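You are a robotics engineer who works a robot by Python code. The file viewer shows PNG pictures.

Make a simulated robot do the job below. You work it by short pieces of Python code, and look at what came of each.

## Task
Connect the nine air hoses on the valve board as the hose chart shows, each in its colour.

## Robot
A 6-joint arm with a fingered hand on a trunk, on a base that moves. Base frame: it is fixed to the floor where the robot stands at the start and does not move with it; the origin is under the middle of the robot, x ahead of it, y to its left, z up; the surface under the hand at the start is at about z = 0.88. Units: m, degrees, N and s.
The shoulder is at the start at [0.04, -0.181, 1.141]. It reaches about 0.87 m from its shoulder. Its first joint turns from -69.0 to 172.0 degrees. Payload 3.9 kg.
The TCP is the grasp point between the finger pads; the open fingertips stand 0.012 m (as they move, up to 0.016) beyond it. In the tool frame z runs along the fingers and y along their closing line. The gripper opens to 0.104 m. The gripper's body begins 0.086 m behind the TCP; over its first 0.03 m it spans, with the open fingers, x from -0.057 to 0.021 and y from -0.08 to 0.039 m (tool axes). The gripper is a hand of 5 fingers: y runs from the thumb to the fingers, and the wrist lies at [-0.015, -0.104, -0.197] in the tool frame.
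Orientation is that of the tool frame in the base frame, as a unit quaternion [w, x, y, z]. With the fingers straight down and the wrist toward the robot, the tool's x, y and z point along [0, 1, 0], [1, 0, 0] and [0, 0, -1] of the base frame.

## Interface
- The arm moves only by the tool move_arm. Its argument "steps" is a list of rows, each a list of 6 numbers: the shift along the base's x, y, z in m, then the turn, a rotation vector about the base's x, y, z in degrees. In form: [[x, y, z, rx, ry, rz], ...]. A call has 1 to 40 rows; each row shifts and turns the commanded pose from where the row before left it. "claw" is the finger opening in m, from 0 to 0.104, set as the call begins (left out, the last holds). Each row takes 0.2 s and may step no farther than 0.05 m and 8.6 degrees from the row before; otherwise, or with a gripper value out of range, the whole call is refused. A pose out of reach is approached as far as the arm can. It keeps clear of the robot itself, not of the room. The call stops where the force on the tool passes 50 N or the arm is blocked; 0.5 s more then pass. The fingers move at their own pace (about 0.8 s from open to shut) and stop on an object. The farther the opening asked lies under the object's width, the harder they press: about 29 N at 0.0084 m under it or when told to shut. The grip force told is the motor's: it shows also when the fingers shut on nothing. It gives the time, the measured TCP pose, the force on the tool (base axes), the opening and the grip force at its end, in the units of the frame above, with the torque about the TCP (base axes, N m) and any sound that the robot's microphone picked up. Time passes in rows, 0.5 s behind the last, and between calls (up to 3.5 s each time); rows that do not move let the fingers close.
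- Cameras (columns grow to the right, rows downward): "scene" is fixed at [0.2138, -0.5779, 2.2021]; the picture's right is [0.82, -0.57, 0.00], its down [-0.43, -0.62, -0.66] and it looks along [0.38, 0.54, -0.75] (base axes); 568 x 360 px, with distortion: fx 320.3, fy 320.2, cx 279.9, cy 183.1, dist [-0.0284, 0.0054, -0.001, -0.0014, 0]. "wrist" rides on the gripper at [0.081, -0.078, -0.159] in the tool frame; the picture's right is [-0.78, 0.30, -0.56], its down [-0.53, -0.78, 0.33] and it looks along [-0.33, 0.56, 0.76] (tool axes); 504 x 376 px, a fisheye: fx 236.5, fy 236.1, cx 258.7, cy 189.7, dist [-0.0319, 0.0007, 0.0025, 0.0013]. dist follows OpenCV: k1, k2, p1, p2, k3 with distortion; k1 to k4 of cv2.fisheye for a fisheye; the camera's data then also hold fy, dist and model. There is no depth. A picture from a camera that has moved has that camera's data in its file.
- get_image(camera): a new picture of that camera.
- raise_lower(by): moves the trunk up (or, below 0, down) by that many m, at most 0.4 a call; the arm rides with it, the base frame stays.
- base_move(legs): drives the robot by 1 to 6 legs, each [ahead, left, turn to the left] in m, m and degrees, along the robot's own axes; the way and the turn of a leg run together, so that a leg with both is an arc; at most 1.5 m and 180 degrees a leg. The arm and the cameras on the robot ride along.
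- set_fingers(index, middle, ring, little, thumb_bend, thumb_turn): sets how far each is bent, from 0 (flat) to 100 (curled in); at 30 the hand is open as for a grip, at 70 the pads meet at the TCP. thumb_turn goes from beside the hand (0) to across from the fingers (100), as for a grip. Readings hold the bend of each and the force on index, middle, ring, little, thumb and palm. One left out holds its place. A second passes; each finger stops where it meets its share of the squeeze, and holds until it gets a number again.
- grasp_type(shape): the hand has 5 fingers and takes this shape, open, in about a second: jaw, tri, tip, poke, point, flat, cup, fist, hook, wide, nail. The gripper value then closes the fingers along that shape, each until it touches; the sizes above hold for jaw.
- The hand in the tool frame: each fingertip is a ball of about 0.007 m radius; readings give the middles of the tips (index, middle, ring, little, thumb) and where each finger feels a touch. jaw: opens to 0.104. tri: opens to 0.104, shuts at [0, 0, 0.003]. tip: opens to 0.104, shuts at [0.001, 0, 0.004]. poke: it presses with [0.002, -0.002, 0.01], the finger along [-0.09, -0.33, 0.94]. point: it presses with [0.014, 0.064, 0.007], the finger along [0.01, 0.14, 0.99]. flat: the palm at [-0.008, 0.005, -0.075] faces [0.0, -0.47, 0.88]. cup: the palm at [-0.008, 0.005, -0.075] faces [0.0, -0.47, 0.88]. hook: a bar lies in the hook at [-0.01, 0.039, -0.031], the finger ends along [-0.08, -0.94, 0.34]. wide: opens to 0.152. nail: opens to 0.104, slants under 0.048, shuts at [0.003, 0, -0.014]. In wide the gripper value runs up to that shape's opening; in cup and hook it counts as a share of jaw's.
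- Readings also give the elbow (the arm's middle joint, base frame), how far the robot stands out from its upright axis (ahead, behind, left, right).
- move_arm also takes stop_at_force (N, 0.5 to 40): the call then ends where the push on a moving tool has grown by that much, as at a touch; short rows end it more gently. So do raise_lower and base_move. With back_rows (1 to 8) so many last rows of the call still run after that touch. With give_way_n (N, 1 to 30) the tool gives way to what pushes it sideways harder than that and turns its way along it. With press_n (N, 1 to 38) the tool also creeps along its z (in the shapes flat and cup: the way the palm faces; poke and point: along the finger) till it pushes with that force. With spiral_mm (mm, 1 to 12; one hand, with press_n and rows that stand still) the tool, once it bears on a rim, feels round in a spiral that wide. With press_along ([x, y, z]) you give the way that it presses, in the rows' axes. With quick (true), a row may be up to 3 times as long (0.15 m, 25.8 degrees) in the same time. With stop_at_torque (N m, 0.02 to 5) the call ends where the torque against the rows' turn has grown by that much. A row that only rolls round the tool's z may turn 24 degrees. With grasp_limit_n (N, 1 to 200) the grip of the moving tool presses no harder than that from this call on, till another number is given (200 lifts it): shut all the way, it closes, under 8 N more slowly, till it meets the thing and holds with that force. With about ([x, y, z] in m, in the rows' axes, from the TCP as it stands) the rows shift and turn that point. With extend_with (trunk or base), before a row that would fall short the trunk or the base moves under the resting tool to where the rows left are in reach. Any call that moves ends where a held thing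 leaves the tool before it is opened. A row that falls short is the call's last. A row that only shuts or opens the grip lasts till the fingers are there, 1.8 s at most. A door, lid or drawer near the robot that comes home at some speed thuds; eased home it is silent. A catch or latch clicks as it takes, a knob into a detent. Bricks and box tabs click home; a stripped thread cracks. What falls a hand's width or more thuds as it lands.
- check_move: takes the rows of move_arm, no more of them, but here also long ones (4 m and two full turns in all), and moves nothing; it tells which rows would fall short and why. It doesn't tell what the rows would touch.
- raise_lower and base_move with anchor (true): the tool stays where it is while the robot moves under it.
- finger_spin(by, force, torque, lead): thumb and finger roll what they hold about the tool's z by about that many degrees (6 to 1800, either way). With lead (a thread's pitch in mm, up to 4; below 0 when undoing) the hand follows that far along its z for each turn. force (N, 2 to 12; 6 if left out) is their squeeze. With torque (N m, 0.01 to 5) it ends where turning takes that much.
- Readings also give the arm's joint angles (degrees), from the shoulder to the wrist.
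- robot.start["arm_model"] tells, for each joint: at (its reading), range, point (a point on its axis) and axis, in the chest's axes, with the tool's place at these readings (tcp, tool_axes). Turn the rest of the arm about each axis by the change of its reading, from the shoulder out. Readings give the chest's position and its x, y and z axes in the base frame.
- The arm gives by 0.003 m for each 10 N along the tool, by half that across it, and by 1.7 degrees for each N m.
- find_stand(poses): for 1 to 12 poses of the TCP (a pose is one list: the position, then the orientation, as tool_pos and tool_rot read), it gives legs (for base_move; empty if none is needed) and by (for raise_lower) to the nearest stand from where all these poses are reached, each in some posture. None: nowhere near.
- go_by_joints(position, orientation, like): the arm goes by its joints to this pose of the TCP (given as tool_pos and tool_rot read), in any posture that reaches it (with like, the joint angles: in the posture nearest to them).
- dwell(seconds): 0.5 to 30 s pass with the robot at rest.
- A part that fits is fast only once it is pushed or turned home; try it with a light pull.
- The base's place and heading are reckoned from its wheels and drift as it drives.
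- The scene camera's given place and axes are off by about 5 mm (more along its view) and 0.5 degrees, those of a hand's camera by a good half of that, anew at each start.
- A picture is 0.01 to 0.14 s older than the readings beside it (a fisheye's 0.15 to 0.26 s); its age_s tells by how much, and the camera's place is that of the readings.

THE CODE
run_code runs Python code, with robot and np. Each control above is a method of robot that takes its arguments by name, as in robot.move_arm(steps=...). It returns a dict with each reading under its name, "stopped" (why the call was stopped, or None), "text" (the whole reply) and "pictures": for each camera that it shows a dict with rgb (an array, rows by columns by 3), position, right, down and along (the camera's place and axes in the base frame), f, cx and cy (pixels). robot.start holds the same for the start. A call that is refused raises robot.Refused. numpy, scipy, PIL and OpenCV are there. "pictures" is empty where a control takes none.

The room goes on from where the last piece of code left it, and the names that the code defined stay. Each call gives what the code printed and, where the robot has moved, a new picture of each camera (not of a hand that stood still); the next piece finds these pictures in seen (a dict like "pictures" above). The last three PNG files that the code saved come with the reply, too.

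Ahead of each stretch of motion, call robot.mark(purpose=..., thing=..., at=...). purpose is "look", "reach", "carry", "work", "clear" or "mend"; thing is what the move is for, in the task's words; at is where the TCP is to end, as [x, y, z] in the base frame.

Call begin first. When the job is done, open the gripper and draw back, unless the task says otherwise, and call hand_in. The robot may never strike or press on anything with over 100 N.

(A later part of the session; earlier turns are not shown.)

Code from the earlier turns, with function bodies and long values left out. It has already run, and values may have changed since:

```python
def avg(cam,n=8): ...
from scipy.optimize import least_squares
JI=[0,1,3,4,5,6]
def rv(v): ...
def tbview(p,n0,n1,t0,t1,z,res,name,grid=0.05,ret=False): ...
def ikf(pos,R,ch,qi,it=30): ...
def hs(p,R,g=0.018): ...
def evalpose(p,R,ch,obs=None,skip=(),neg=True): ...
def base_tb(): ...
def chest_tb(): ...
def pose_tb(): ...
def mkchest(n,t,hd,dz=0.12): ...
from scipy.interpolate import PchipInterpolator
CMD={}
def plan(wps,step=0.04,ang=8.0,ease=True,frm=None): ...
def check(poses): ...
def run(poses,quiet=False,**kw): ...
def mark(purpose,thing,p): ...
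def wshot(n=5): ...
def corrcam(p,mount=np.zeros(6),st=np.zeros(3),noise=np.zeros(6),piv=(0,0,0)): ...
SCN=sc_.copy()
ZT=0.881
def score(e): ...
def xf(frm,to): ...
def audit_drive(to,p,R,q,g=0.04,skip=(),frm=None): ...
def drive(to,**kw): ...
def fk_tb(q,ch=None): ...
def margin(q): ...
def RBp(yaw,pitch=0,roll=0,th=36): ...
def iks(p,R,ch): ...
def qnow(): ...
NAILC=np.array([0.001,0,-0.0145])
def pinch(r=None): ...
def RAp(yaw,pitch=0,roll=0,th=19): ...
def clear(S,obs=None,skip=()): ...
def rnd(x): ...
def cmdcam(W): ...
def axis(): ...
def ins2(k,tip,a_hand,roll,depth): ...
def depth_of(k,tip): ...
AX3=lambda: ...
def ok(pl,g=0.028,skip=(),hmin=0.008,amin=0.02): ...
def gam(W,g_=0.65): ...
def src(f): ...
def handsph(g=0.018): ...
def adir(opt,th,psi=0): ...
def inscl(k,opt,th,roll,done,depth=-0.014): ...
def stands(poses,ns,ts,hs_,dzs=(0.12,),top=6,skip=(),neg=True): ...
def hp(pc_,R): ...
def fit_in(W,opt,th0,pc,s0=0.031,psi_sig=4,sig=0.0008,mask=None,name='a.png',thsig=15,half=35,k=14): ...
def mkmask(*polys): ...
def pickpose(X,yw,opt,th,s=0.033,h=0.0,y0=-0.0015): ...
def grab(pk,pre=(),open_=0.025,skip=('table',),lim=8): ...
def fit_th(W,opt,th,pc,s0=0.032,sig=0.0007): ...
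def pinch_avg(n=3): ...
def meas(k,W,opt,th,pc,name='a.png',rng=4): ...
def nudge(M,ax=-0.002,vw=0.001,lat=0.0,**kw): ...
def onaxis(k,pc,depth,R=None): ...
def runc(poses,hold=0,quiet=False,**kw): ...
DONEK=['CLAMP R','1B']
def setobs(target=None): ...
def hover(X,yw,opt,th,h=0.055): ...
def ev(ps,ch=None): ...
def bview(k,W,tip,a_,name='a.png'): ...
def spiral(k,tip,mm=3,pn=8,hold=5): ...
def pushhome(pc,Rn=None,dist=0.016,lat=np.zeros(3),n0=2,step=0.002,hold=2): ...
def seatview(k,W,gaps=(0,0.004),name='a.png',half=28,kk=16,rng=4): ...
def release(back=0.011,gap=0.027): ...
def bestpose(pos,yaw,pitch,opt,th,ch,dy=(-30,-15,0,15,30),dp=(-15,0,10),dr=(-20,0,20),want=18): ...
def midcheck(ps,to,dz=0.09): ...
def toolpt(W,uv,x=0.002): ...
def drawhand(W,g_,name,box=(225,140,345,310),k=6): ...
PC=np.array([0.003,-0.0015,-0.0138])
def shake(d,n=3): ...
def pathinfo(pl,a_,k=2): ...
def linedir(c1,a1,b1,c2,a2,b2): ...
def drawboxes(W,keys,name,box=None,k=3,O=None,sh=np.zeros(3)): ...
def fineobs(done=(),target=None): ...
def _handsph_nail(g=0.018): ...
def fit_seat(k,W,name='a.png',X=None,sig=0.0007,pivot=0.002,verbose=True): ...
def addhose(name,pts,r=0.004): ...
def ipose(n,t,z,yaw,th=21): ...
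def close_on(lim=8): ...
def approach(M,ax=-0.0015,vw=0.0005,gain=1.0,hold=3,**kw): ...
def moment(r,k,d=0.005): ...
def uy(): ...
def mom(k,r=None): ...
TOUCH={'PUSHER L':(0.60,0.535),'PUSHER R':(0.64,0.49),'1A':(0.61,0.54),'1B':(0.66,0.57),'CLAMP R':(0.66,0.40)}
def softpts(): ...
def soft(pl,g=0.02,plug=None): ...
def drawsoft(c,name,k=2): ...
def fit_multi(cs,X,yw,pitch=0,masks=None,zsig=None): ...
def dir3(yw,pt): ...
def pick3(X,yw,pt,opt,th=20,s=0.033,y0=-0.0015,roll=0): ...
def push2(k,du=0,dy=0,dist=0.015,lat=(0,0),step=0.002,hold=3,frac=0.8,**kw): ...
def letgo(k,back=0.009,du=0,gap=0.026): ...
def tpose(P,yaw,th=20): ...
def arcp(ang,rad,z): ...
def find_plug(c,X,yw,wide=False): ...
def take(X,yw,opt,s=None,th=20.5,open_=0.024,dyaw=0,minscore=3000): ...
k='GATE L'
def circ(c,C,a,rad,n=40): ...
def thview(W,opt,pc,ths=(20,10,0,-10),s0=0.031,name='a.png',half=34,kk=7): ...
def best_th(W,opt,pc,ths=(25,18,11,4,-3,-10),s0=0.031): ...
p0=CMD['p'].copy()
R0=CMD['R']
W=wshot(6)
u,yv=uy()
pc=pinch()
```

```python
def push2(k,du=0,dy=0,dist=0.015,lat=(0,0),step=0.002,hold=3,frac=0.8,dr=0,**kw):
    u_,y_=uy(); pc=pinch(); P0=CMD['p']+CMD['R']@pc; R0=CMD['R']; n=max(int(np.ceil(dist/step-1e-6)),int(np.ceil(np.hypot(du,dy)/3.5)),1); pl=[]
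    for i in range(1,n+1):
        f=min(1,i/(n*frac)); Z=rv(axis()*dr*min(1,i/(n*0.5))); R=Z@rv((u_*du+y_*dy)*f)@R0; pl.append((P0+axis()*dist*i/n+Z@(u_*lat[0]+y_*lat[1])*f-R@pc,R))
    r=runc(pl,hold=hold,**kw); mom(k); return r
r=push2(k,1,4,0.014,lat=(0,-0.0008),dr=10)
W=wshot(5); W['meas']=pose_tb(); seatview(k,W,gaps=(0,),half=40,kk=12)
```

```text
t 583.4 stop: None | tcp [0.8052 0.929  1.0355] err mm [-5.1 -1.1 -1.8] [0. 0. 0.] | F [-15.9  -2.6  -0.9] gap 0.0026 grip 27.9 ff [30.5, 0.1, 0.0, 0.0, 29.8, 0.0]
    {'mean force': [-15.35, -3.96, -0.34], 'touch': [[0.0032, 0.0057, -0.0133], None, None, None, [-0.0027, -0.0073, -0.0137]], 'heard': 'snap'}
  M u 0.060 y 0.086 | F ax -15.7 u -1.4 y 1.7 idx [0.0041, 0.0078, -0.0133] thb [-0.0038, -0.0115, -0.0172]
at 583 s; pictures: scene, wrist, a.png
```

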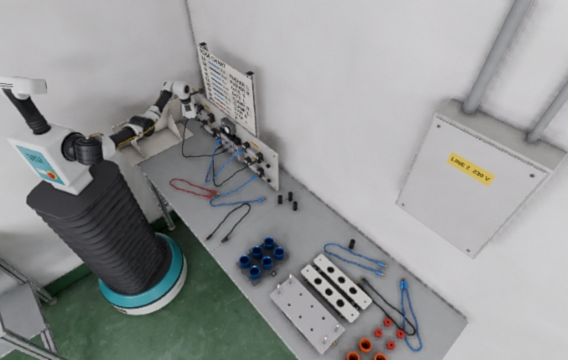

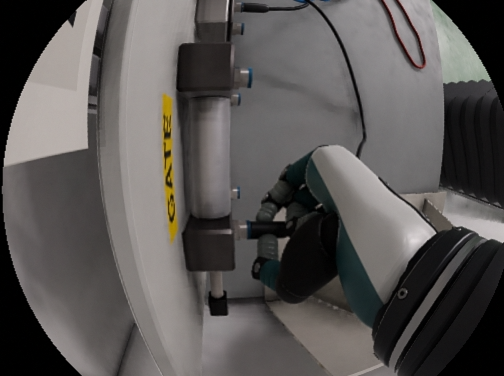

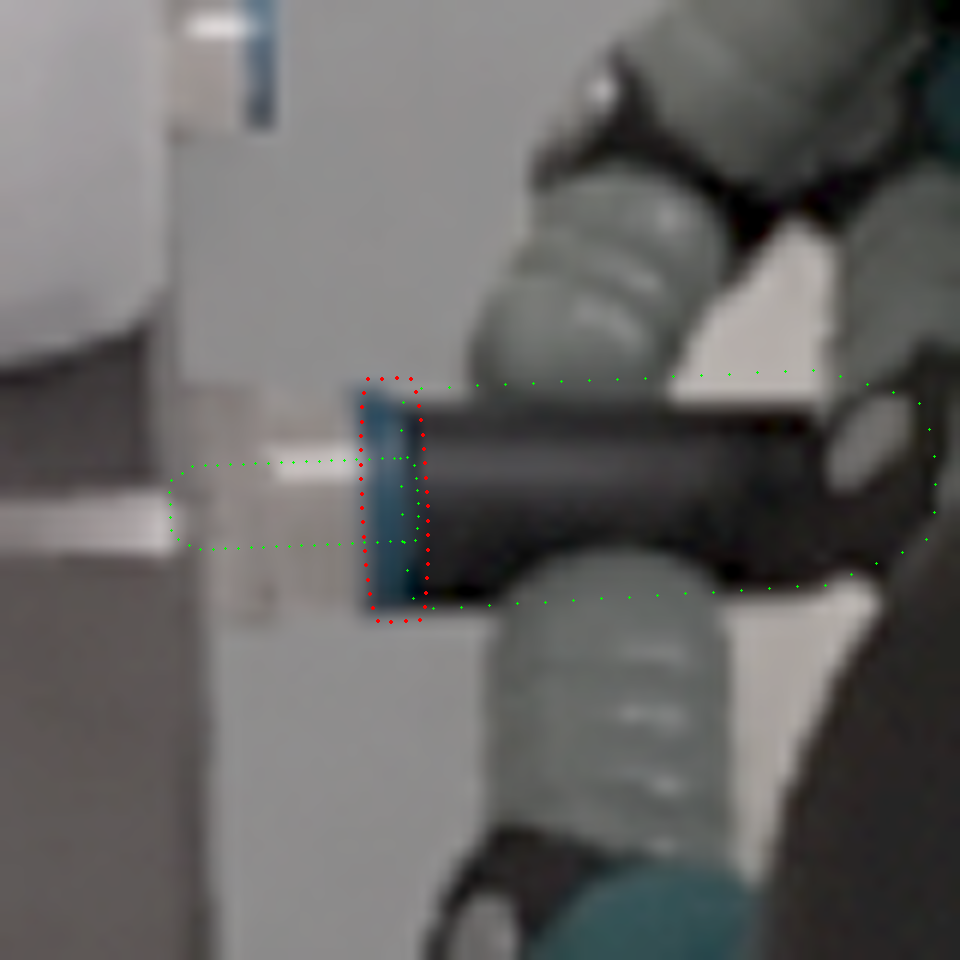

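```python
def letgo(k,back=0.007,du=0,lat=(0,0),gap=0.024):
    u_,y_=uy(); pc=pinch(); P0=CMD['p']+CMD['R']@pc; R0=CMD['R']; pl=[]
    for i in range(1,4):
        R=rv(-u_*du*i/3)@R0; pl.append((P0+(-axis()*back+u_*lat[0]+y_*lat[1])*i/3-R@pc,R))
    mark('clear','hose plug in '+k,pl[-1][0]); runc(pl,quiet=True); r=runc([],hold=1,claw=gap)
    if k not in DONEK: DONEK.append(k)
    setobs(); return r
r=letgo(k,0.006,5,lat=(0.001,0.002))
R0=CMD['R']; p0=CMD['p']
pl=plan([(p0-R0[:,2]*0.018-axis()*0.002,R0),hp([0.745,0.885,1.095],RAp(-8,6,46,22))],step=0.025)
if ok(pl,0.024,skip=('plug GATE L','fit GATE L','hose GATE L'),hmin=0.0):
    r=run(pl,hold=3); W=wshot(5); seatview(k,W,gaps=(0,))
    S=avg('scene',8); cs_=corrcam(S,SCN); tbview(gam(cs_,0.8),0.36,0.90,0.0,1.05,ZT+0.004,0.0007,'b.png')
for kk,done in (('3B',DONEK),('4B',DONEK+['3B','CLAMP L']),('CLAMP L',DONEK),('STOP L',DONEK),('2A',DONEK+['3B','4B']),('3A',DONEK+['3B','4B','2A']),('4A',DONEK+['3B','4B','2A','3A','CLAMP L']),('GATE R',DONEK+['STOP L']),('STOP R',DONEK+['STOP L','GATE R'])):
    for opt,th in (('A',22),('B',24),('B',34)):
        print(kk,opt,th,' '.join('%d:%d'%(roll,1e3*inscl(kk,opt,th,roll,done,depth=-0.016)[0]) for roll in range(-75,76,15)))
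```

```text
t 586.2 stop: None | tcp [0.8037 0.9275 1.0383] err mm [-0.8 -2.2  2.8] [0. 0. 0.] | F [-1.8 -1.7  5.7] gap 0.0256 grip 0.0 ff [0.0, 5.2, 0.1, 0.0, 0.1, 0.0]
    {'mean force': [-1.57, -0.94, 2.55], 'touch': [None, [-0.0107, 0.0061, -0.0242], None, None, None]}
rows 5 ikerr 0.000 jump 11 margin (8, 3, [45, -3, 83, -11, -107, 139]) arm (0.074, 'chart', 6, 0) hand (0.015, 'cap GATE L', 5, 0) end [44, -4, 86, -13, -107, 138]
t 588.0 stop: None | tcp [0.7512 0.8911 1.0855] err mm [ 1.5 -2.2  0.9] [-0.  -0.  -0.1] | F [ 0.8 -0.5  0.6] gap 0.0252 grip 0.0 ff [0.0, 0.0, 0.1, 0.1, 0.0, 0.0]
    {'mean force': [0.07, 0.19, -0.11]}
3B A 22 -75:-52 -60:-16 -45:-10 -30:-13 -15:-8 0:-7 15:-17 30:-9 45:12 60:-2 75:-7
3B B 24 -75:-24 -60:-10 -45:-7 -30:-12 -15:-6 0:-9 15:-15 30:-15 45:-5 60:-17 75:-49
3B B 34 -75:-24 -60:-14 -45:-8 -30:-11 -15:-7 0:-9 15:-6 30:-4 45:-1 60:-9 75:-53
4B A 22 -75:-52 -60:-21 -45:-19 -30:-8 -15:-8 0:-16 15:-15 30:11 45:7 60:-17 75:-17
4B B 24 -75:-17 -60:-9 -45:-7 -30:-12 -15:-6 0:-19 15:-35 30:-32 45:-5 60:-34 75:-49
4B B 34 -75:-17 -60:-14 -45:-8 -30:-11 -15:-7 0:-17 15:-25 30:-4 45:-7 60:-18 75:-53
CLAMP L A 22 -75:-52 -60:-9 -45:-12 -30:-7 -15:-18 0:-1 15:-11 30:-18 45:-1 60:-2 75:-14
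CLAMP L B 24 -75:-9 -60:-5 -45:-9 -30:-17 -15:-18 0:-8 15:-23 30:-17 45:3 60:-16 75:-49
CLAMP L B 34 -75:3 -60:3 -45:-2 -30:-20 -15:-20 0:-6 15:-16 30:-7 45:-1 60:-19 75:-53
STOP L A 22 -75:-52 -60:-49 -45:-29 -30:-21 -15:-26 0:-44 15:-33 30:-18 45:-1 60:-2 75:3
STOP L B 24 -75:-21 -60:-43 -45:-31 -30:-17 -15:-18 0:-8 15:0 30:3 45:-11 60:-17 75:-49
STOP L B 34 -75:-34 -60:-51 -45:-18 -30:-20 -15:-20 0:-6 15:0 30:10 45:12 60:-4 75:-53
2A A 22 -75:-8 -60:-4 -45:-18 -30:-4 -15:-8 0:-7 15:1 30:11 45:12 60:12 75:1
2A B 24 -75:-7 -60:-9 -45:-7 -30:-12 -15:-4 0:-1 15:-1 30:-13 45:-23 60:-4 75:-5
2A B 34 -75:-6 -60:-14 -45:-8 -30:-11 -15:-6 0:0 15:3 30:0 45:-3 60:4 75:-3
3A A 22 -75:-23 -60:-16 -45:-6 -30:-4 -15:-8 0:-7 15:1 30:11 45:12 60:12 75:1
3A B 24 -75:-17 -60:-9 -45:-7 -30:-12 -15:-4 0:-1 15:-2 30:-24 45:-35 60:-4 75:-10
3A B 34 -75:-17 -60:-14 -45:-8 -30:-11 -15:-6 0:0 15:3 30:-20 45:-23 60:3 75:-3
4A A 22 -75:-23 -60:-21 -45:-6 -30:-4 -15:-8 0:-7 15:1 30:9 45:10 60:-6 75:-15
4A B 24 -75:-17 -60:-9 -45:-7 -30:-12 -15:-4 0:-2 15:-2 30:-11 45:-35 60:-5 75:-35
4A B 34 -75:-17 -60:-14 -45:-8 -30:-11 -15:-6 0:0 15:-6 30:-12 45:-25 60:-5 75:-6
GATE R A 22 -75:-13 -60:-18 -45:-35 -30:-43 -15:-3 0:22 15:22 30:22 45:22 60:22 75:20
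GATE R B 24 -75:0 -60:-1 -45:-1 -30:6 -15:3 0:5 15:5 30:3 45:7 60:7 75:-9
GATE R B 34 -75:0 -60:7 -45:8 -30:13 -15:11 0:13 15:12 30:10 45:14 60:13 75:-9
STOP R A 22 -75:-52 -60:-18 -45:-9 -30:-3 -15:-11 0:-1 15:-11 30:-18 45:-1 60:10 75:-6
STOP R B 24 -75:-29 -60:-7 -45:-1 -30:-17 -15:-18 0:-8 15:0 30:-15 45:-41 60:-31 75:-49
STOP R B 34 -75:-18 -60:1 -45:-2 -30:-20 -15:-20 0:-6 15:0 30:-15 45:-27 60:-27 75:-53
at 588 s; pictures: scene, wrist, a.png, b.png
```

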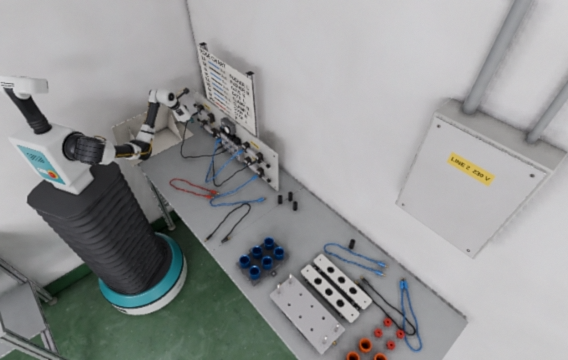

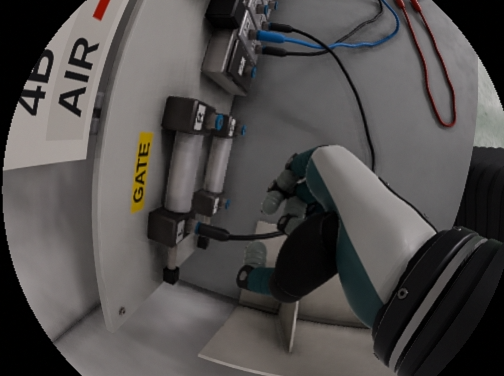

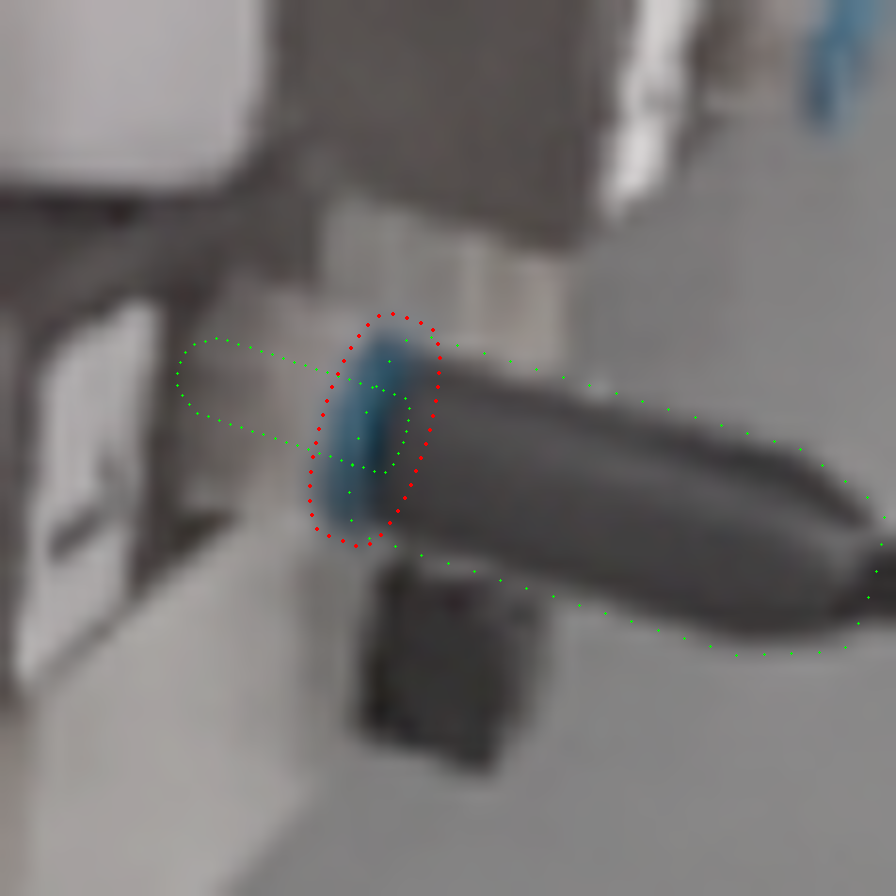

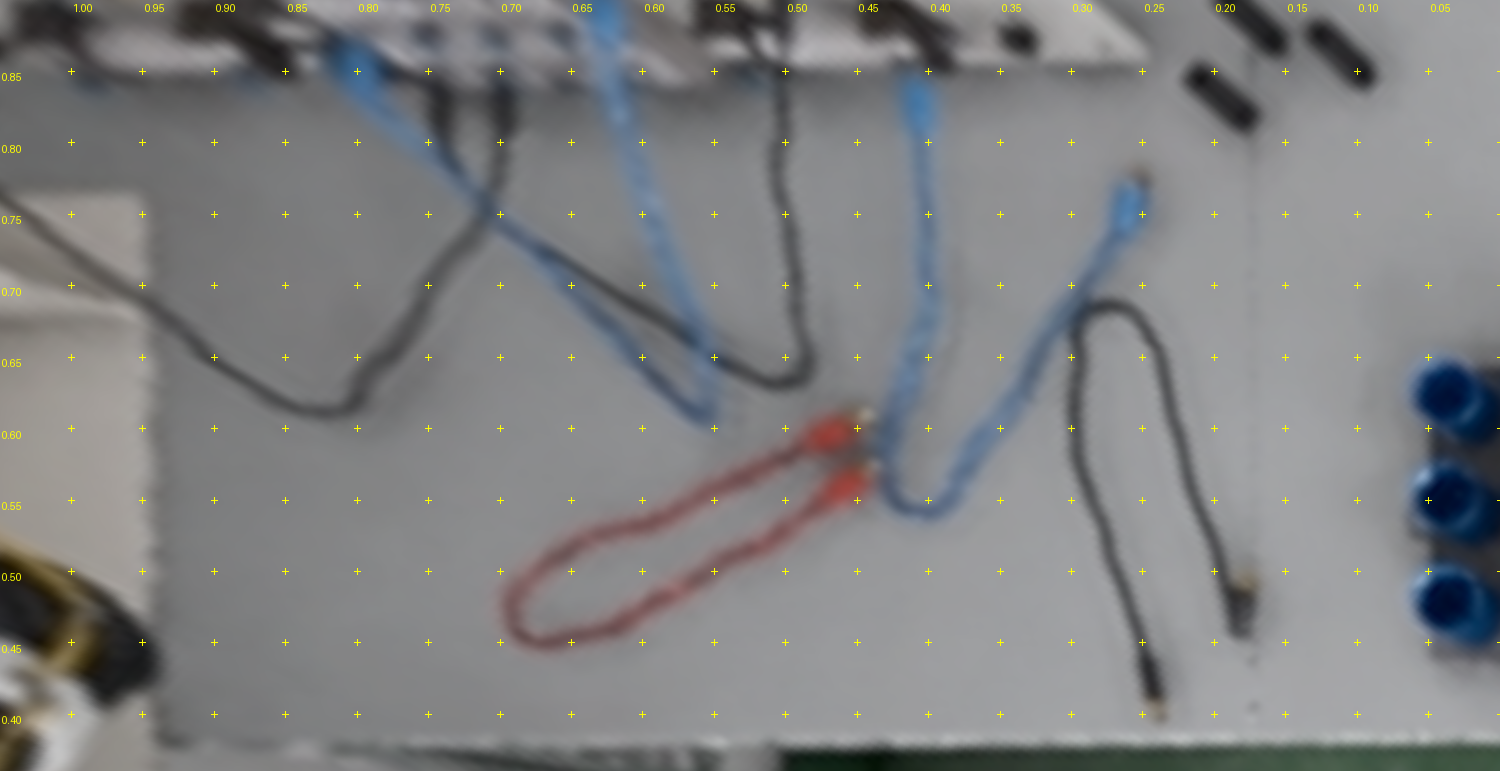

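```python
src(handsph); print(handsph(0.012).round(3))
for kk,done in (('CLAMP L',DONEK),('STOP L',DONEK),('STOP R',DONEK+['STOP L'])):
    for opt,th in (('A',22),('A',30),('B',24),('B',34)):
        print(kk,opt,th,' | '.join('%d: %d %s %d'%((roll,)+(lambda x:(1e3*x[0],x[1],x[2]))(inscl(kk,opt,th,roll,done,depth=-0.016))) for roll in (-60,-45,-15,0,15,30,45,52,60,68)))
```

```text
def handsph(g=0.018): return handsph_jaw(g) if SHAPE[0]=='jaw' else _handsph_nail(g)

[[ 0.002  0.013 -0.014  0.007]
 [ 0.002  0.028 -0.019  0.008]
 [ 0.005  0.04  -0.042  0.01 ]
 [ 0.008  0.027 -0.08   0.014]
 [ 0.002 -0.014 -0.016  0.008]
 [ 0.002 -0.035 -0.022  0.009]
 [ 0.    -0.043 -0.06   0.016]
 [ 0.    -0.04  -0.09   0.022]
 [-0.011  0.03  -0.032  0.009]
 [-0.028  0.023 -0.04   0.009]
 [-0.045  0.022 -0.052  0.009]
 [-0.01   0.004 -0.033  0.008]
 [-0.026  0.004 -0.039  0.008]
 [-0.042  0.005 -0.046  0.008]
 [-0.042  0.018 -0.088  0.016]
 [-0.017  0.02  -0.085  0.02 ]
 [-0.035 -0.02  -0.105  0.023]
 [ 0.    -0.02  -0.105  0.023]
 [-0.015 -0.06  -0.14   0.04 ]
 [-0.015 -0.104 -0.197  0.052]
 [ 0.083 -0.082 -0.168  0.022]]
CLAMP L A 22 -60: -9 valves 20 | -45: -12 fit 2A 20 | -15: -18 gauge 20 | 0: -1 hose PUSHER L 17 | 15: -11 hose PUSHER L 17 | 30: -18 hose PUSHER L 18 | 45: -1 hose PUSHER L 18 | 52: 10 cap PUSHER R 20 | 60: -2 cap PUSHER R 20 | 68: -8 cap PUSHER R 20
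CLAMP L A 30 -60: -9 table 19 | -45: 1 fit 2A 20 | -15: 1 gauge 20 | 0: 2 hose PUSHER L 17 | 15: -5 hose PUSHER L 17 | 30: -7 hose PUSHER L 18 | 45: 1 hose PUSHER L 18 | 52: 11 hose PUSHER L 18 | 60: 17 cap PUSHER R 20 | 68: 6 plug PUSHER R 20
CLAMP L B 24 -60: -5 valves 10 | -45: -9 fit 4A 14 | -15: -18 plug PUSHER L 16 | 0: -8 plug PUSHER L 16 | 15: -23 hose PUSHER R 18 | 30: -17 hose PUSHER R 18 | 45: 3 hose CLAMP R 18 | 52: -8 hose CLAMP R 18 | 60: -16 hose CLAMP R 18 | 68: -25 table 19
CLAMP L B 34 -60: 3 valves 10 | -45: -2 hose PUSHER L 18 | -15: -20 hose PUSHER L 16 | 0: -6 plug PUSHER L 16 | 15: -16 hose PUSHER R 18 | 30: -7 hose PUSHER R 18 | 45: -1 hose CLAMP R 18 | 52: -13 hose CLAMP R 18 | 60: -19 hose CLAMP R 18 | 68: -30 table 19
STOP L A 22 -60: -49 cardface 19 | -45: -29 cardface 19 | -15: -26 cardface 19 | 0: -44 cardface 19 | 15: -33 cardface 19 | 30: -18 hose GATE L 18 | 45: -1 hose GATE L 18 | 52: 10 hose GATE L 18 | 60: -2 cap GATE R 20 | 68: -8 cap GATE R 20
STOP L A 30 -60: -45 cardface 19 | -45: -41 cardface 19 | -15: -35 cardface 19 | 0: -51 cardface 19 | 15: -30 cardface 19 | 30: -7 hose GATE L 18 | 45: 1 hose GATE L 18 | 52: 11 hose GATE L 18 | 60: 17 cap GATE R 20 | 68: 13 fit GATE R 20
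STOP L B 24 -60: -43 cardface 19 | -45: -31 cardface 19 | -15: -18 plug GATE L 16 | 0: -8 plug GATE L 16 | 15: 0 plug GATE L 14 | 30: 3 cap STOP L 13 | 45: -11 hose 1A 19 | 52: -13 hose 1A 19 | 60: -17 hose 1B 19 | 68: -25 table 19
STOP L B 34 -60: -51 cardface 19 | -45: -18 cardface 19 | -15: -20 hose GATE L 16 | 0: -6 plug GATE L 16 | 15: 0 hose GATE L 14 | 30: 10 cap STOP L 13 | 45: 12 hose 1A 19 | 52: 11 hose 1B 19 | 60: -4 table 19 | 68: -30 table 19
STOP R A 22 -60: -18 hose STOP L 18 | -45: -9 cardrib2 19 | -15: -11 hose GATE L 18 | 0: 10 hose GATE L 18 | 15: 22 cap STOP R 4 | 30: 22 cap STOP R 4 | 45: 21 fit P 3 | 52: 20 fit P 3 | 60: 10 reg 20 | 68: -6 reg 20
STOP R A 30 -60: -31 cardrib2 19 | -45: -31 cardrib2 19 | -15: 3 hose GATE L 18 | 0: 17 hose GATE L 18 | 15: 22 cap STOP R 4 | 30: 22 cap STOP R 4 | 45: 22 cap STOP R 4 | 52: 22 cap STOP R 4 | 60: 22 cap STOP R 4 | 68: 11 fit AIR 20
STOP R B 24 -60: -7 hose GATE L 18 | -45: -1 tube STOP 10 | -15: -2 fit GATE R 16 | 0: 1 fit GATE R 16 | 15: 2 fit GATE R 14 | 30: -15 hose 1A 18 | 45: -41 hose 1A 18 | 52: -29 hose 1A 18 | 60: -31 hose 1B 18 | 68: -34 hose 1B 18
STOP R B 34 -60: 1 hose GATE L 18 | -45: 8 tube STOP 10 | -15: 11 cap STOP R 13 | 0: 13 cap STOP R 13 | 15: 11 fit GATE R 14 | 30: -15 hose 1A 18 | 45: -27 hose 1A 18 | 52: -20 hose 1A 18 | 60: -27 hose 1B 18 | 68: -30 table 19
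at 588 s; pictures: none, as the robot has not moved
```

```python
TOUCH['2B']=(0.63,0.79); TOUCH['GATE L']=(0.615,0.82)
tbview(gam(cs_,0.7),0.36,0.56,0.12,0.32,ZT+0.007,0.0003,'a.png',grid=0.02)
XK=np.array([0.428,0.243,ZT+0.007])
PK=[pickpose(XK,188,'A',20.5),hover(XK,188,'A',20.5)]
print('K1 A'); stands(PK,(-0.12,-0.04,0.04),(0.1,0.25,0.4,0.55),(0,20,40,60),dzs=(0.18,),top=8)
PL=[pickpose([0.55,0.82,ZT+0.007],y_,'A',20.5) for y_ in (95,140)]+[hover([0.55,0.82,ZT+0.007],120,'A',20.5)]
print('front left'); stands(PL,(-0.12,-0.02,0.085),(0.73,0.795),(20,30,40,50),dzs=(0.18,),top=8)
```

```text
K1 A
(41, [43, 41], (-0.04, 0.1, 60, 0.18))
(39, [39, 44], (-0.04, 0.4, 40, 0.18))
(32, [34, 32], (-0.12, 0.1, 60, 0.18))
(27, [31, 27], (0.04, 0.25, 40, 0.18))
(25, [31, 25], (0.04, 0.1, 60, 0.18))
(22, [24, 22], (-0.04, 0.25, 40, 0.18))
(17, [18, 17], (-0.12, 0.4, 40, 0.18))
(16, [16, 17], (0.04, 0.55, 20, 0.18))
front left
(41, [41, 46, 55], (-0.12, 0.795, 50, 0.18))
(35, [35, 43, 49], (-0.12, 0.73, 50, 0.18))
(33, [33, 34, 46], (-0.12, 0.795, 40, 0.18))
(33, [37, 46, 33], (-0.02, 0.795, 50, 0.18))
(28, [28, 28, 38], (-0.12, 0.73, 40, 0.18))
(26, [26, 41, 35], (-0.02, 0.73, 50, 0.18))
(23, [23, 39, 38], (-0.02, 0.795, 40, 0.18))
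(14, [14, 33, 30], (-0.02, 0.73, 40, 0.18))
at 588 s; pictures: a.png
```

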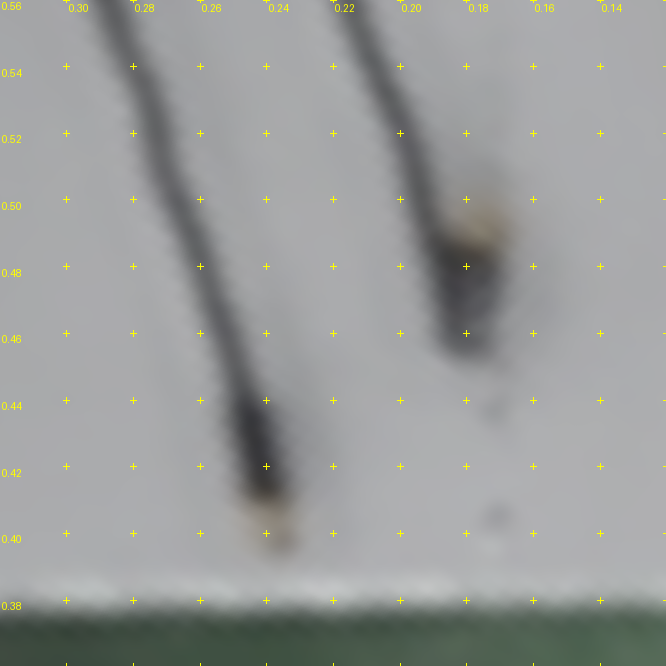

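```python
def hangposes(pos,ch,th=20.5,opt='A',yaws=range(-30,151,30),pts=(45,60,75),rolls=(-30,0,30),top=4):
    res=[]
    for y_ in yaws:
        for pt in pts:
            for ro in rolls:
                P=hp(pos,(RAp if opt=='A' else RBp)(y_,pt,ro,th)); e=evalpose(*P,ch); res.append((score(e),y_,pt,ro,None if e is None else e[0][JI].round().astype(int).tolist()))
    res.sort(key=lambda z:-z[0]); print(pos,res[:top]); return res
S1=(-0.04,0.4,40); ch1=mkchest(*S1,0.18); ev(PK,ch1)
hangposes([0.50,0.26,1.48],ch1)
P3=[ins2('3B',NAILC,adir('A',22),48,d) for d in (-0.04,-0.014)]; PCL=[ins2('CLAMP L',NAILC,adir('A',24),55,d) for d in (-0.04,-0.014)]
PL=[pickpose([0.53,0.82,ZT+0.007],y_,'A',20.5) for y_ in (110,150)]
sk=('hose PUSHER L','hose PUSHER R','plug PUSHER L','plug PUSHER R','hose CLAMP R')
for S_ in [(0.07,0.73,29),(0.05,0.76,36),(0.03,0.76,42),(0.0,0.73,42),(0.03,0.795,42),(0.03,0.70,48)]:
    c_=mkchest(*S_,0.18); print(S_,[score(evalpose(*P,c_,skip=sk)) for P in P3+PCL+PL])
```

```text
39 ([-14, 63, 89, 106, -76, -63], (0.064, 'cups', 6)) (-0.0, 'table', 0)
44 ([-19, 76, 94, 119, -70, -62], (0.112, 'cups', 6)) (0.055, 'table', 0)
[0.5, 0.26, 1.48] [(21, 0, 75, -30, [46, 20, 108, -89, -93, 111]), (18, 0, 60, -30, [51, 17, 108, -88, -96, 93]), (17, -30, 75, 0, [50, 18, 105, -90, -97, 115]), (16, -30, 75, 30, [47, 20, 125, -62, -99, 110])]
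(0.07, 0.73, 29) [32, 35, 42, 33, -6, 13]
(0.05, 0.76, 36) [37, 38, 40, 24, 10, 25]
(0.03, 0.76, 42) [40, 38, 36, -14, 21, 34]
(0.0, 0.73, 42) [37, 20, 23, -99, 17, 33]
(0.03, 0.795, 42) [42, 36, 27, -99, 29, 40]
(0.03, 0.7, 48) [28, 36, 41, 38, 17, 32]
at 588 s; pictures: none, as the robot has not moved
```

```python
rng_=np.random.default_rng(0)
def mkq(j): q=np.zeros(7); q[JI]=j; return q
def sample_hang(ch,pos,tol=0.03,opt='A',th=20.5,n=300,q4=(-30,120),ptmin=40,ref=None,top=5):
    a0=adir(opt,th); res=[]; pos=np.array(pos)
    for i in range(n):
        j0=np.array([rng_.uniform(20,110),rng_.uniform(0,90),rng_.uniform(40,130),rng_.uniform(*q4),rng_.uniform(-100,-20),rng_.uniform(-150,150)])
        def f(j):
            p,R=fk_tb(mkq(j),ch)[:2]; a=R@a0
            return np.r_[(p+R@PC-pos)/tol*3,max(0,np.sin(np.radians(ptmin+15))-a[2])*20,np.maximum(0,np.abs(j-[50,55,80,45,-55,0])-[100,60,48,75,42,145])/3,(0 if ref is None else 1)*(j-(j0 if ref is None else ref))/80]
        s_=least_squares(f,j0,max_nfev=25); p,R=fk_tb(mkq(s_.x),ch)[:2]
        res.append((round(s_.cost,2),s_.x.round().astype(int).tolist(),(p+R@PC).round(3).tolist(),round(np.degrees(np.arcsin((R@a0)[2])))))
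    res.sort(key=lambda z:z[0]); out=[]
    for x in res:
        if all(np.abs(np.array(x[1])-y[1]).max()>12 for y in out): out.append(x)
        if len(out)>=top: break
    for x in out: print('  ',x)
    return out
S2=(0.045,0.77,39); ch2=mkchest(*S2,0.18); ev(P3+PCL+PL,ch2)
ref=np.array([60,40,90,50,-80,70])
for S_ in [(-0.04,0.4,40),(-0.10,0.36,40),(-0.06,0.30,40)]:
    c_=mkchest(*S_,0.18); print(S_,[score(evalpose(*P,c_)) for P in PK]); sample_hang(c_,[0.52,0.28,1.47],n=14,ref=ref,top=3)
print('S2'); sample_hang(ch2,[0.50,0.85,1.45],n=14,ref=ref,top=3)
```

```text
41 ([13, 49, 73, 48, -74, 131], (0.049, 'hose PUSHER L', 6)) (0.022, 'plug 2B', 4)
38 ([23, 46, 62, 44, -74, 124], (0.038, 'hose PUSHER L', 6)) (0.007, 'fit 3B', 0)
39 ([4, 63, 59, 77, -60, 115], (0.039, 'hose PUSHER R', 6)) (0.02, 'hose PUSHER L', 7)
22 ([23, 57, 43, 66, -66, 104], (0.024, 'hose PUSHER R', 6)) (0.007, 'fit CLAMP L', 0)
17 ([-11, 16, 113, 16, -61, 33], (0.113, 'table', 4)) (-0.0, 'table', 0)
30 ([-1, 30, 103, 57, -69, -10], (0.11, 'table', 6)) (-0.0, 'table', 0)
(-0.04, 0.4, 40) [39, 44]
   (np.float64(3.37), [38, 39, 133, -32, -98, 93], [0.533, 0.281, 1.474], 55)
   (np.float64(3.47), [58, 80, 81, 123, -99, 63], [0.531, 0.285, 1.477], 48)
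   (np.float64(3.62), [36, 36, 133, -32, -98, 145], [0.532, 0.281, 1.474], 69)
(-0.1, 0.36, 40) [22, 21]
   (np.float64(0.42), [63, 69, 75, 113, -97, 66], [0.52, 0.28, 1.47], 55)
   (np.float64(0.53), [41, 44, 128, -9, -97, 103], [0.521, 0.28, 1.47], 55)
   (np.float64(0.84), [38, 69, 129, 30, -97, 134], [0.524, 0.281, 1.472], 54)
(-0.06, 0.3, 40) [25, 25]
   (np.float64(0.41), [61, 64, 84, 116, -95, 69], [0.52, 0.28, 1.47], 55)
   (np.float64(0.72), [51, 16, 128, -30, -97, 79], [0.521, 0.28, 1.47], 55)
   (np.float64(1.19), [24, 40, 130, -30, -62, 110], [0.524, 0.282, 1.471], 55)
S2
   (np.float64(0.44), [54, 56, 108, 120, -85, 76], [0.5, 0.85, 1.45], 55)
   (np.float64(2.2), [10, 38, 131, -30, -12, 145], [0.504, 0.849, 1.451], 54)
   (np.float64(5.34), [2, 70, 132, -31, -12, -116], [0.506, 0.854, 1.452], 55)
at 588 s; pictures: none, as the robot has not moved
```

```python
def jpath(Qs,pre=(),post=(),step=0.04,ang=8.0,ch=None,q0=None,frm=None):
    ch=ch or chest_tb(); p0_,R0_=frm or (CMD['p'],CMD['R']); q,_=ikf(p0_,R0_,ch,qnow() if q0 is None else q0)
    for p,R in pre: q,_=ikf(p,R,ch,q,60)
    Q=[q]; last=None
    for x in Qs:
        if len(x)==2:
            c=iks(*x,ch); assert c,'no ik'; c=[y for y in c if margin(y)>-3] or c; Q.append(min(c,key=lambda y:np.abs(y-Q[-1]).sum())); last=x
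        else: Q.append(mkq(x)); last=None
    Q=np.array(Q); s_=np.r_[0,np.cumsum(np.abs(np.diff(Q,axis=0)).max(1)+1e-3)]
    f=PchipInterpolator(s_,Q) if len(Q)>2 else (lambda u:Q[0]+(Q[1]-Q[0])*(u/s_[1])[:,None])
    ps=[fk_tb(x,ch)[:2] for x in f(np.linspace(0,s_[-1],10*len(Qs)+1))[1:]]
    if last is not None: ps[-1]=(np.array(last[0],float),last[1])
    return plan(list(pre)+ps+list(post),step,ang,frm=(p0_,R0_))
def softdrive(to,P,g=0.027):
    b=base_tb(); return soft([xf(b,b+(np.array(to)-b)*f)(*P) for f in np.linspace(0,1,12)],g)
S1=(-0.055,0.37,40); ch1=mkchest(*S1,0.18); ev(PK,ch1)
ch=chest_tb(); print(qnow()[JI].round())
for Q in ([20,25,112,20,-95,90],[15,35,112,40,-90,70]):
    P=fk_tb(mkq(Q),ch)[:2]; print((P[0]).round(3),xf(base_tb(),S1)(*P)[0].round(3)); audit_drive(S1,*P,mkq(Q),0.025); softdrive(S1,P)
P=(CMD['p'],CMD['R']); print(xf(base_tb(),S1)(*P)[0].round(3)); audit_drive(S1,*P,qnow(),0.025); softdrive(S1,P)
```

```text
32 ([-6, 56, 87, 98, -82, -59], (0.065, 'cups', 6)) (-0.0, 'table', 0)
35 ([-8, 65, 93, 107, -80, -55], (0.113, 'cups', 6)) (0.055, 'table', 0)
[  44.   -4.   87.  -13. -107.  137.]
[0.709 0.772 1.047] [0.558 0.464 1.047]
drive [-0.362 -0.269 10.9  ] arm (0.10695217995142814, 'table', 2, np.float64(0.0)) hand (0.06369924888848214, 'hose 1A', 1, np.float64(0.14)) max n 0.090
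soft {}
[0.675 0.761 1.017] [0.526 0.446 1.017]
drive [-0.362 -0.269 10.9  ] arm (0.12492695804256551, 'table', 2, np.float64(0.0)) hand (0.05538411535076045, 'hose 1A', 2, np.float64(0.07)) max n 0.090
soft {}
[0.575 0.59  1.085]
drive [-0.362 -0.269 10.9  ] arm (0.11317839863413855, 'cardface', 7, np.float64(0.0)) hand (0.04870021660878777, 'hose GATE L', 0, np.float64(0.0)) max n 0.090
soft {}
at 588 s; pictures: none, as the robot has not moved
```

```python
hv=hover(XK,192,'A',20.5,h=0.055)
mark('reach','black hose plug for 3B',hv[0])
r=drive(S1); ch=chest_tb()
S=avg('scene',8); cs_=corrcam(S,SCN)
pl=jpath([[10,45,112,55,-92,40],hv]); good=ok(pl,0.025); s_=soft(pl,0.025); pathinfo(pl,adir('A',20),3)
if good and s_>0.01:
    r=run(pl,hold=3); W=wshot(6); c=cmdcam(W); tbview(gam(c,0.6),0.36,0.54,0.14,0.32,ZT+0.007,0.0002,'b.png',grid=0.02)
```

```text
t 591.9 stop: None | tcp [0.5842 0.5985 1.0858] err mm None None | F [-1.   0.1  0.3] gap 0.0252 grip 0.1 ff [0.0, 0.1, 0.0, 0.1, 0.0, 0.1]
base [-0.0503  0.3753 40.5   ]
rows 26 ikerr 0.000 jump 14 margin (9, 0, [42, -1, 89, -9, -106, 133]) arm (0.116, 'cups', 6, 25) hand (0.055, 'table', 0, 25) end [-16, 77, 97, 118, -73, -60]
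soft {}
[0.586 0.576 1.09 ] yaw 6 pitch 9 | [0.593 0.523 1.069] yaw 30 pitch 12 | [0.581 0.483 1.054] yaw 54 pitch 12 | [0.557 0.451 1.038] yaw 78 pitch 8 | [0.526 0.419 1.017] yaw 101 pitch 2 | [0.494 0.382 0.993] yaw 125 pitch -1 | [0.462 0.341 0.972] yaw 149 pitch -0 | [0.436 0.297 0.957] yaw 172 pitch 4 | [0.433 0.252 0.945] yaw -169 pitch 2 | [0.438 0.245 0.943] yaw -168 pitch 0 | 
t 598.5 stop: None | tcp [0.4354 0.2456 0.9295] err mm [ 0.  -0.5  0.4] [0.  0.3 0.1] | F [ 0.1  0.5 -0.6] gap 0.0252 grip 0.0 ff [0.0, 0.0, 0.0, 0.0, 0.1, 0.0]
    {'mean force': [0.04, 0.08, 0.17]}
at 599 s; pictures: scene, wrist, b.png
```

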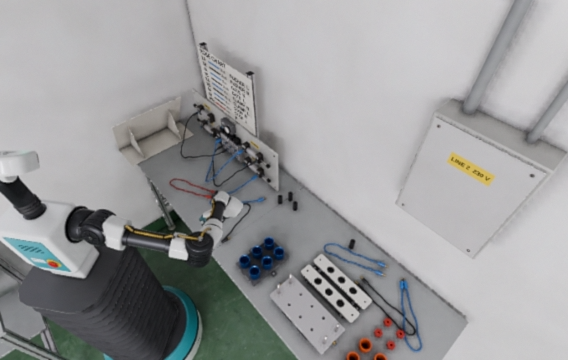

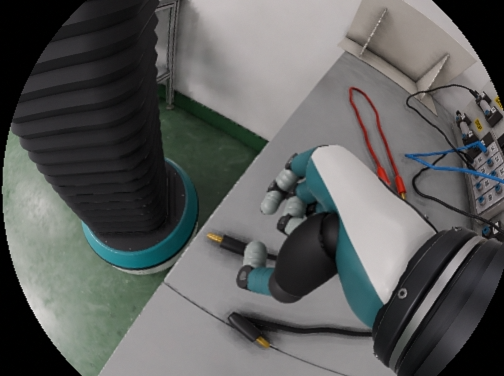

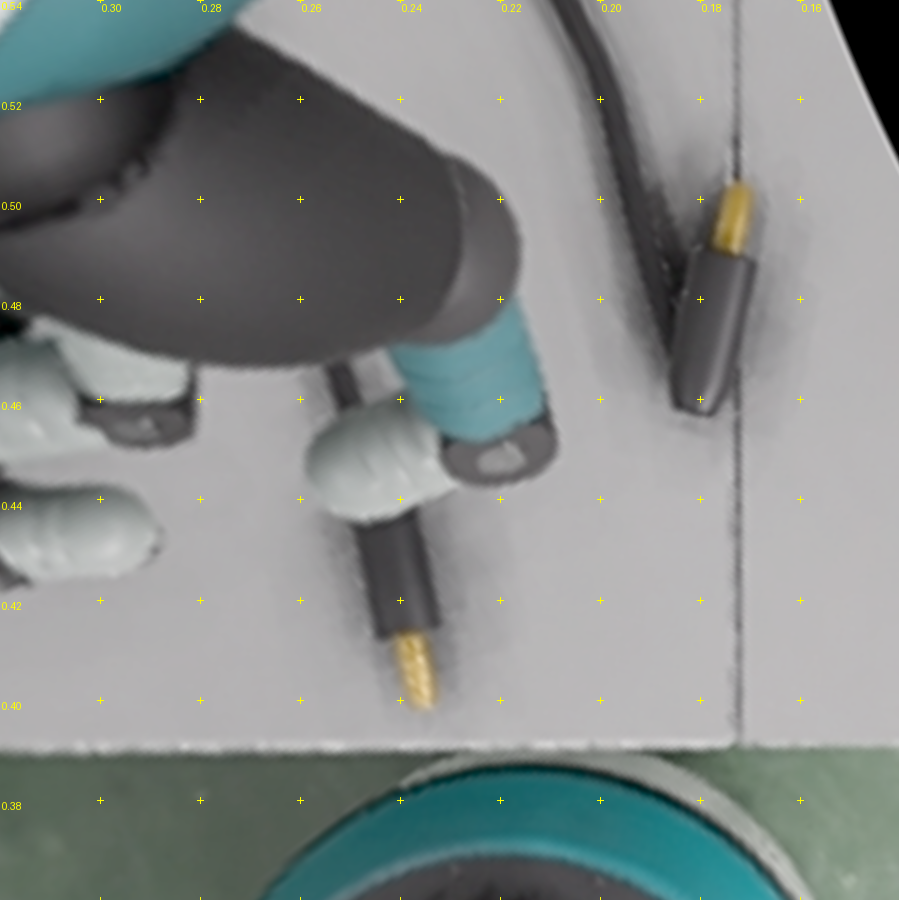

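```python
X,yw,sc=find_plug(c,[0.428,0.241],191)
r=take(X,yw,'A',s=0.035,th=21)
if r is not None:
    r=run([],hold=2,claw=0,grasp_limit_n=22); print(r['fingertips'][0],r['fingertips'][4])
    mark('carry','black hose lifted to hang free',[0.52,0.28,1.47])
    r=run(plan([(CMD['p']+[0.004,0,0.025],CMD['R'])],step=0.012),hold=3)
    W=wshot(6); pc=pinch(); th=best_th(W,'A',pc,(27,21,15),s0=0.034)
    ch=chest_tb(); HQ=sample_hang(ch,[0.53,0.27,1.47],n=10,ref=np.array([60,64,85,116,-95,68]),top=2)
```

```text
plug [0.4273 0.241  0.888 ] yaw 192.0 score 4755
rows 5 ikerr 0.000 jump 3 margin (36, 4, [-11, 64, 92, 106, -79, -61]) arm (0.071, 'cups', 6, 4) hand (0.101, 'cups', 19, 4) end [-11, 64, 92, 106, -79, -61]
t 600.2 stop: None | tcp [0.428  0.2436 0.8778] err mm [-0.7  0.8 -0.3] [ 0.1 -0.2  0.1] | F [-0.3  0.5  0.2] gap 0.0252 grip 0.0 ff [0.0, 0.0, 0.0, 0.0, 0.1, 0.0]
    {'mean force': [0.13, 0.29, -0.23]}
plug [0.4254 0.2408 0.888 ] yaw 190.5 score 5865
t 602.5 stop: None | tcp [0.4289 0.2426 0.8746] err mm None None | F [ 1.  -0.3  5.4] gap 0.0253 grip 0.0 ff [0.1, 0.1, 0.0, 0.0, 4.8, 0.0]
    {'mean force': [0.24, -0.6, 1.95], 'touch': [None, None, None, None, [-0.0017, -0.022, -0.0086]]}
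pinch z 0.8885
t 604.1 stop: None | tcp [0.4288 0.2424 0.8731] err mm [-0.1 -0.2 -1.5] [ 0.1  0.1 -0.1] | F [ 0.3 -1.3  2.3] gap 0.0089 grip 8.4 ff [9.2, 0.0, 0.0, 0.0, 8.2, 0.0]
    {'mean force': [-0.07, 0.21, 2.7], 'touch': [[0.0028, 0.0044, -0.0133], None, None, None, [0.0041, -0.0104, -0.0148]]}
t 605.0 stop: None | tcp [0.4293 0.244  0.8719] err mm [ 0.5  1.6 -1.2] [0. 0. 0.] | F [0.4 0.8 3.5] gap 0.0059 grip 21.9 ff [23.1, 0.1, 0.0, 0.0, 21.8, 0.0]
    {'mean force': [0.31, -0.05, 3.04], 'touch': [[0.003, 0.0055, -0.0131], None, None, None, [0.0036, -0.0094, -0.0128]]}
[0.004, 0.0077, -0.0145] [0.0042, -0.0132, -0.0153]
t 606.6 stop: None | tcp [0.4334 0.2427 0.8968] err mm [ 0.4 -0.2 -0.9] [ 0. -0.  0.] | F [-0.8 -0.1 -0.9] gap 0.0048 grip 10.1 ff [12.6, 0.1, 0.0, 0.1, 12.6, 0.0]
    {'mean force': [0.65, -0.14, -0.35], 'touch': [[0.0042, 0.0037, -0.0129], None, None, None, [0.0039, -0.0092, -0.0125]]}
  th 27 psi -3.8 off [ 0.3 -0. ] s 33.5 score 6303 tip [33.7 -5.   2.7]
  th 21 psi -6.2 off [ 0.3 -0.1] s 33.5 score 6436 tip [35.  -6.5 -0.4]
  th 15 psi -9.4 off [0.2 0.2] s 33.6 score 6651 tip [36.  -8.1 -3.9]
theta 16.4
   (np.float64(1.13), [62, 78, 81, 122, -98, 66], [0.536, 0.273, 1.475], 50)
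   (np.float64(3.2), [45, 37, 131, -31, -98, 88], [0.539, 0.271, 1.473], 55)
at 607 s; pictures: scene, wrist, b.png
```

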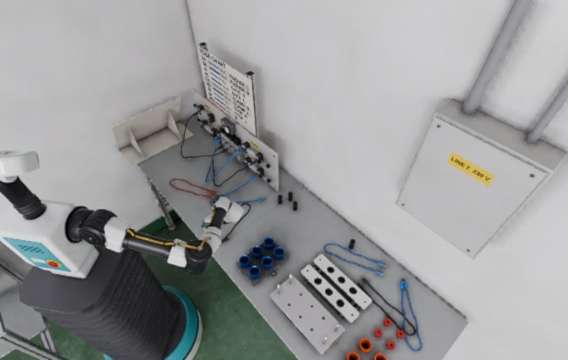

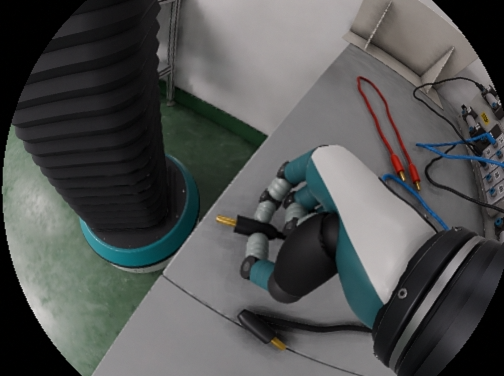

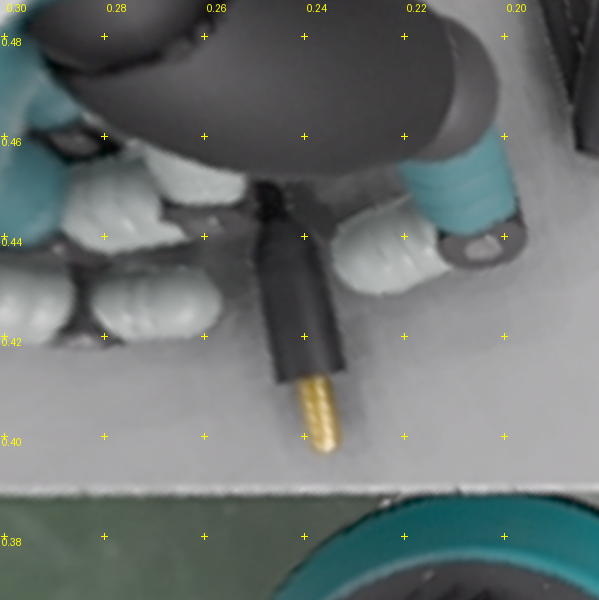

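```python
mark('mend','deeper pinch on the black hose plug',CMD['p']+[0,0,-0.02])
r=run(plan([(CMD['p']+[0,0,-0.0195],CMD['R'])],step=0.012),quiet=True)
r=run([],hold=2,claw=0.019,grasp_limit_n=8)
W=wshot(4); c=cmdcam(W); X,yw,sc=find_plug(c,X+[0.004,0,0],yw); pk=pickpose(X,yw,'A',21,s=0.035); print(((pk[0]-CMD['p'])*1e3).round(1))
d=(pk[0]-CMD['p'])*[1,1,0]
if np.linalg.norm(d)<0.008 and sc>3500:
    if np.linalg.norm(d)>0.0015: run([(CMD['p']+d,pk[1])],quiet=True)
    r=close_on()
    if r is not None:
        mark('carry','black hose lifted to hang free',[0.53,0.27,1.47])
        r=run(plan([(CMD['p']+[0.004,0,0.025],CMD['R'])],step=0.012),quiet=True); r=run([],hold=2,claw=0,grasp_limit_n=16); print(r['fingertips'][0],r['fingertips'][4])
```

```text
t 609.2 stop: None | tcp [0.4325 0.2422 0.8768] err mm [-0.3 -0.4 -0.9] [0. 0. 0.] | F [0.2 0.3 0.2] gap 0.0195 grip 0.1 ff [0.0, 0.1, 0.1, 0.0, 0.0, 0.1]
    {'mean force': [0.26, -0.04, -0.07]}
plug [0.4309 0.2378 0.888 ] yaw 202.6 score 5648
[-0.8 -2.6 -3.3]
Traceback (most recent call last):
  File "code300", line 7, in <module>
    if np.linalg.norm(d)>0.0015: run([(CMD['p']+d,pk[1])],quiet=True)
                                 ~~~^^^^^^^^^^^^^^^^^^^^^^^^^^^^^^^^^
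  File "code19", line 49, in run
    r=keep(robot.move_arm(steps=rows[i:i+40],**kw))
           ~~~~~~~~~~~~~~^^^^^^^^^^^^^^^^^^^^^^^^^
Refused: row 1 steps farther than a row can; nothing moved
at 609 s; pictures: scene, wrist
```

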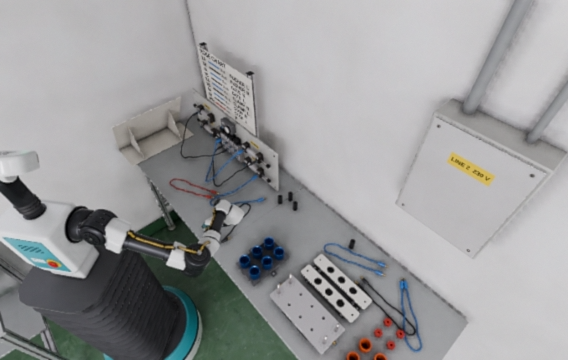

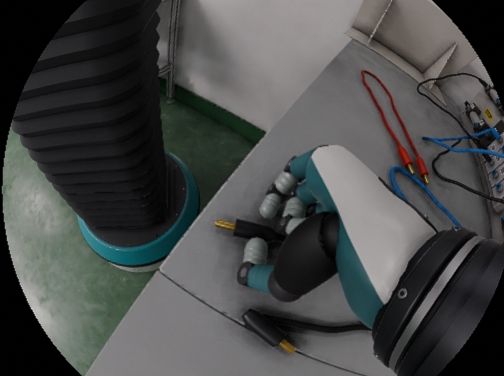

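```python
W=wshot(4); c=cmdcam(W); X,yw,sc=find_plug(c,X,yw); pk=pickpose(X,yw-2,'A',21,s=0.035); d=(pk[0]-CMD['p'])*[1,1,0]; print((d*1e3).round(1))
if np.linalg.norm(d)<0.008 and sc>3500:
    run(plan([(CMD['p']+d,pk[1])],ease=False,ang=6),quiet=True)
    r=close_on()
    if r is not None:
        mark('carry','black hose lifted to hang free',[0.53,0.27,1.47])
        r=run(plan([(CMD['p']+[0.004,0,0.025],CMD['R'])],step=0.012),quiet=True); r=run([],hold=2,claw=0,grasp_limit_n=16); print(r['fingertips'][0],r['fingertips'][4])
        ch=chest_tb(); pl=jpath([[-8,72,104,100,-85,-15],[22,76,98,112,-95,40],[62,78,81,122,-98,66]],step=0.045); print(ok(pl,0.012)); pathinfo(pl,adir('A',20),2)
```

```text
plug [0.4307 0.237  0.888 ] yaw 200.0 score 5960
[-0.8 -3.5 -0. ]
t 612.0 stop: None | tcp [0.4308 0.2411 0.8738] err mm None None | F [0.4 0.3 3.2] gap 0.0192 grip 0.0 ff [1.5, 0.1, 0.1, 0.0, 1.9, 0.0]
    {'mean force': [-0.13, -0.26, 1.93], 'touch': [[-0.0033, 0.0186, -0.0076], None, None, None, [-0.0022, -0.0202, -0.008]]}
pinch z 0.8877
t 613.4 stop: None | tcp [0.4312 0.2383 0.873 ] err mm [ 0.4 -2.8 -0.8] [0. 0. 0.] | F [ 1.1 -0.8  3. ] gap 0.0094 grip 5.6 ff [5.6, 0.0, 0.0, 0.1, 4.0, 0.0]
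    {'mean force': [0.12, -0.25, 2.3], 'touch': [[0.0012, 0.0072, -0.012], None, None, None, [0.004, -0.0081, -0.015]]}
t 615.3 stop: None | tcp [0.4358 0.2403 0.898 ] err mm [ 0.5  1.5 -0.1] [0.  0.1 0. ] | F [0.3 0.9 1. ] gap 0.0077 grip 7.1 ff [6.0, 0.0, 0.0, 0.0, 6.1, 0.0]
    {'mean force': [0.23, -0.04, -0.21], 'touch': [[0.0029, 0.0056, -0.0137], None, None, None, [0.0029, -0.0068, -0.0151]]}
[0.0038, 0.0102, -0.0124] [0.0026, -0.0125, -0.0155]
rows 20 ikerr 0.000 jump 10 margin (17, 17, [54, 78, 85, 120, -98, 62]) arm (0.109, 'cups', 6, 0) hand (0.032, 'table', 0, 0) end [62, 78, 81, 122, -98, 66]
True
[0.438 0.24  0.921] yaw -164 pitch 2 | [0.434 0.247 0.95 ] yaw -175 pitch 7 | [0.432 0.252 0.969] yaw 171 pitch 10 | [0.44  0.261 0.991] yaw 156 pitch 12 | [0.463 0.286 1.048] yaw 141 pitch 14 | [0.489 0.311 1.126] yaw 127 pitch 17 | [0.511 0.326 1.207] yaw 117 pitch 22 | [0.531 0.325 1.29 ] yaw 109 pitch 30 | [0.541 0.31  1.374] yaw 104 pitch 39 | [0.54  0.283 1.455] yaw 102 pitch 49 | [0.539 0.276 1.47 ] yaw 102 pitch 51 |
at 615 s; pictures: scene, wrist
```

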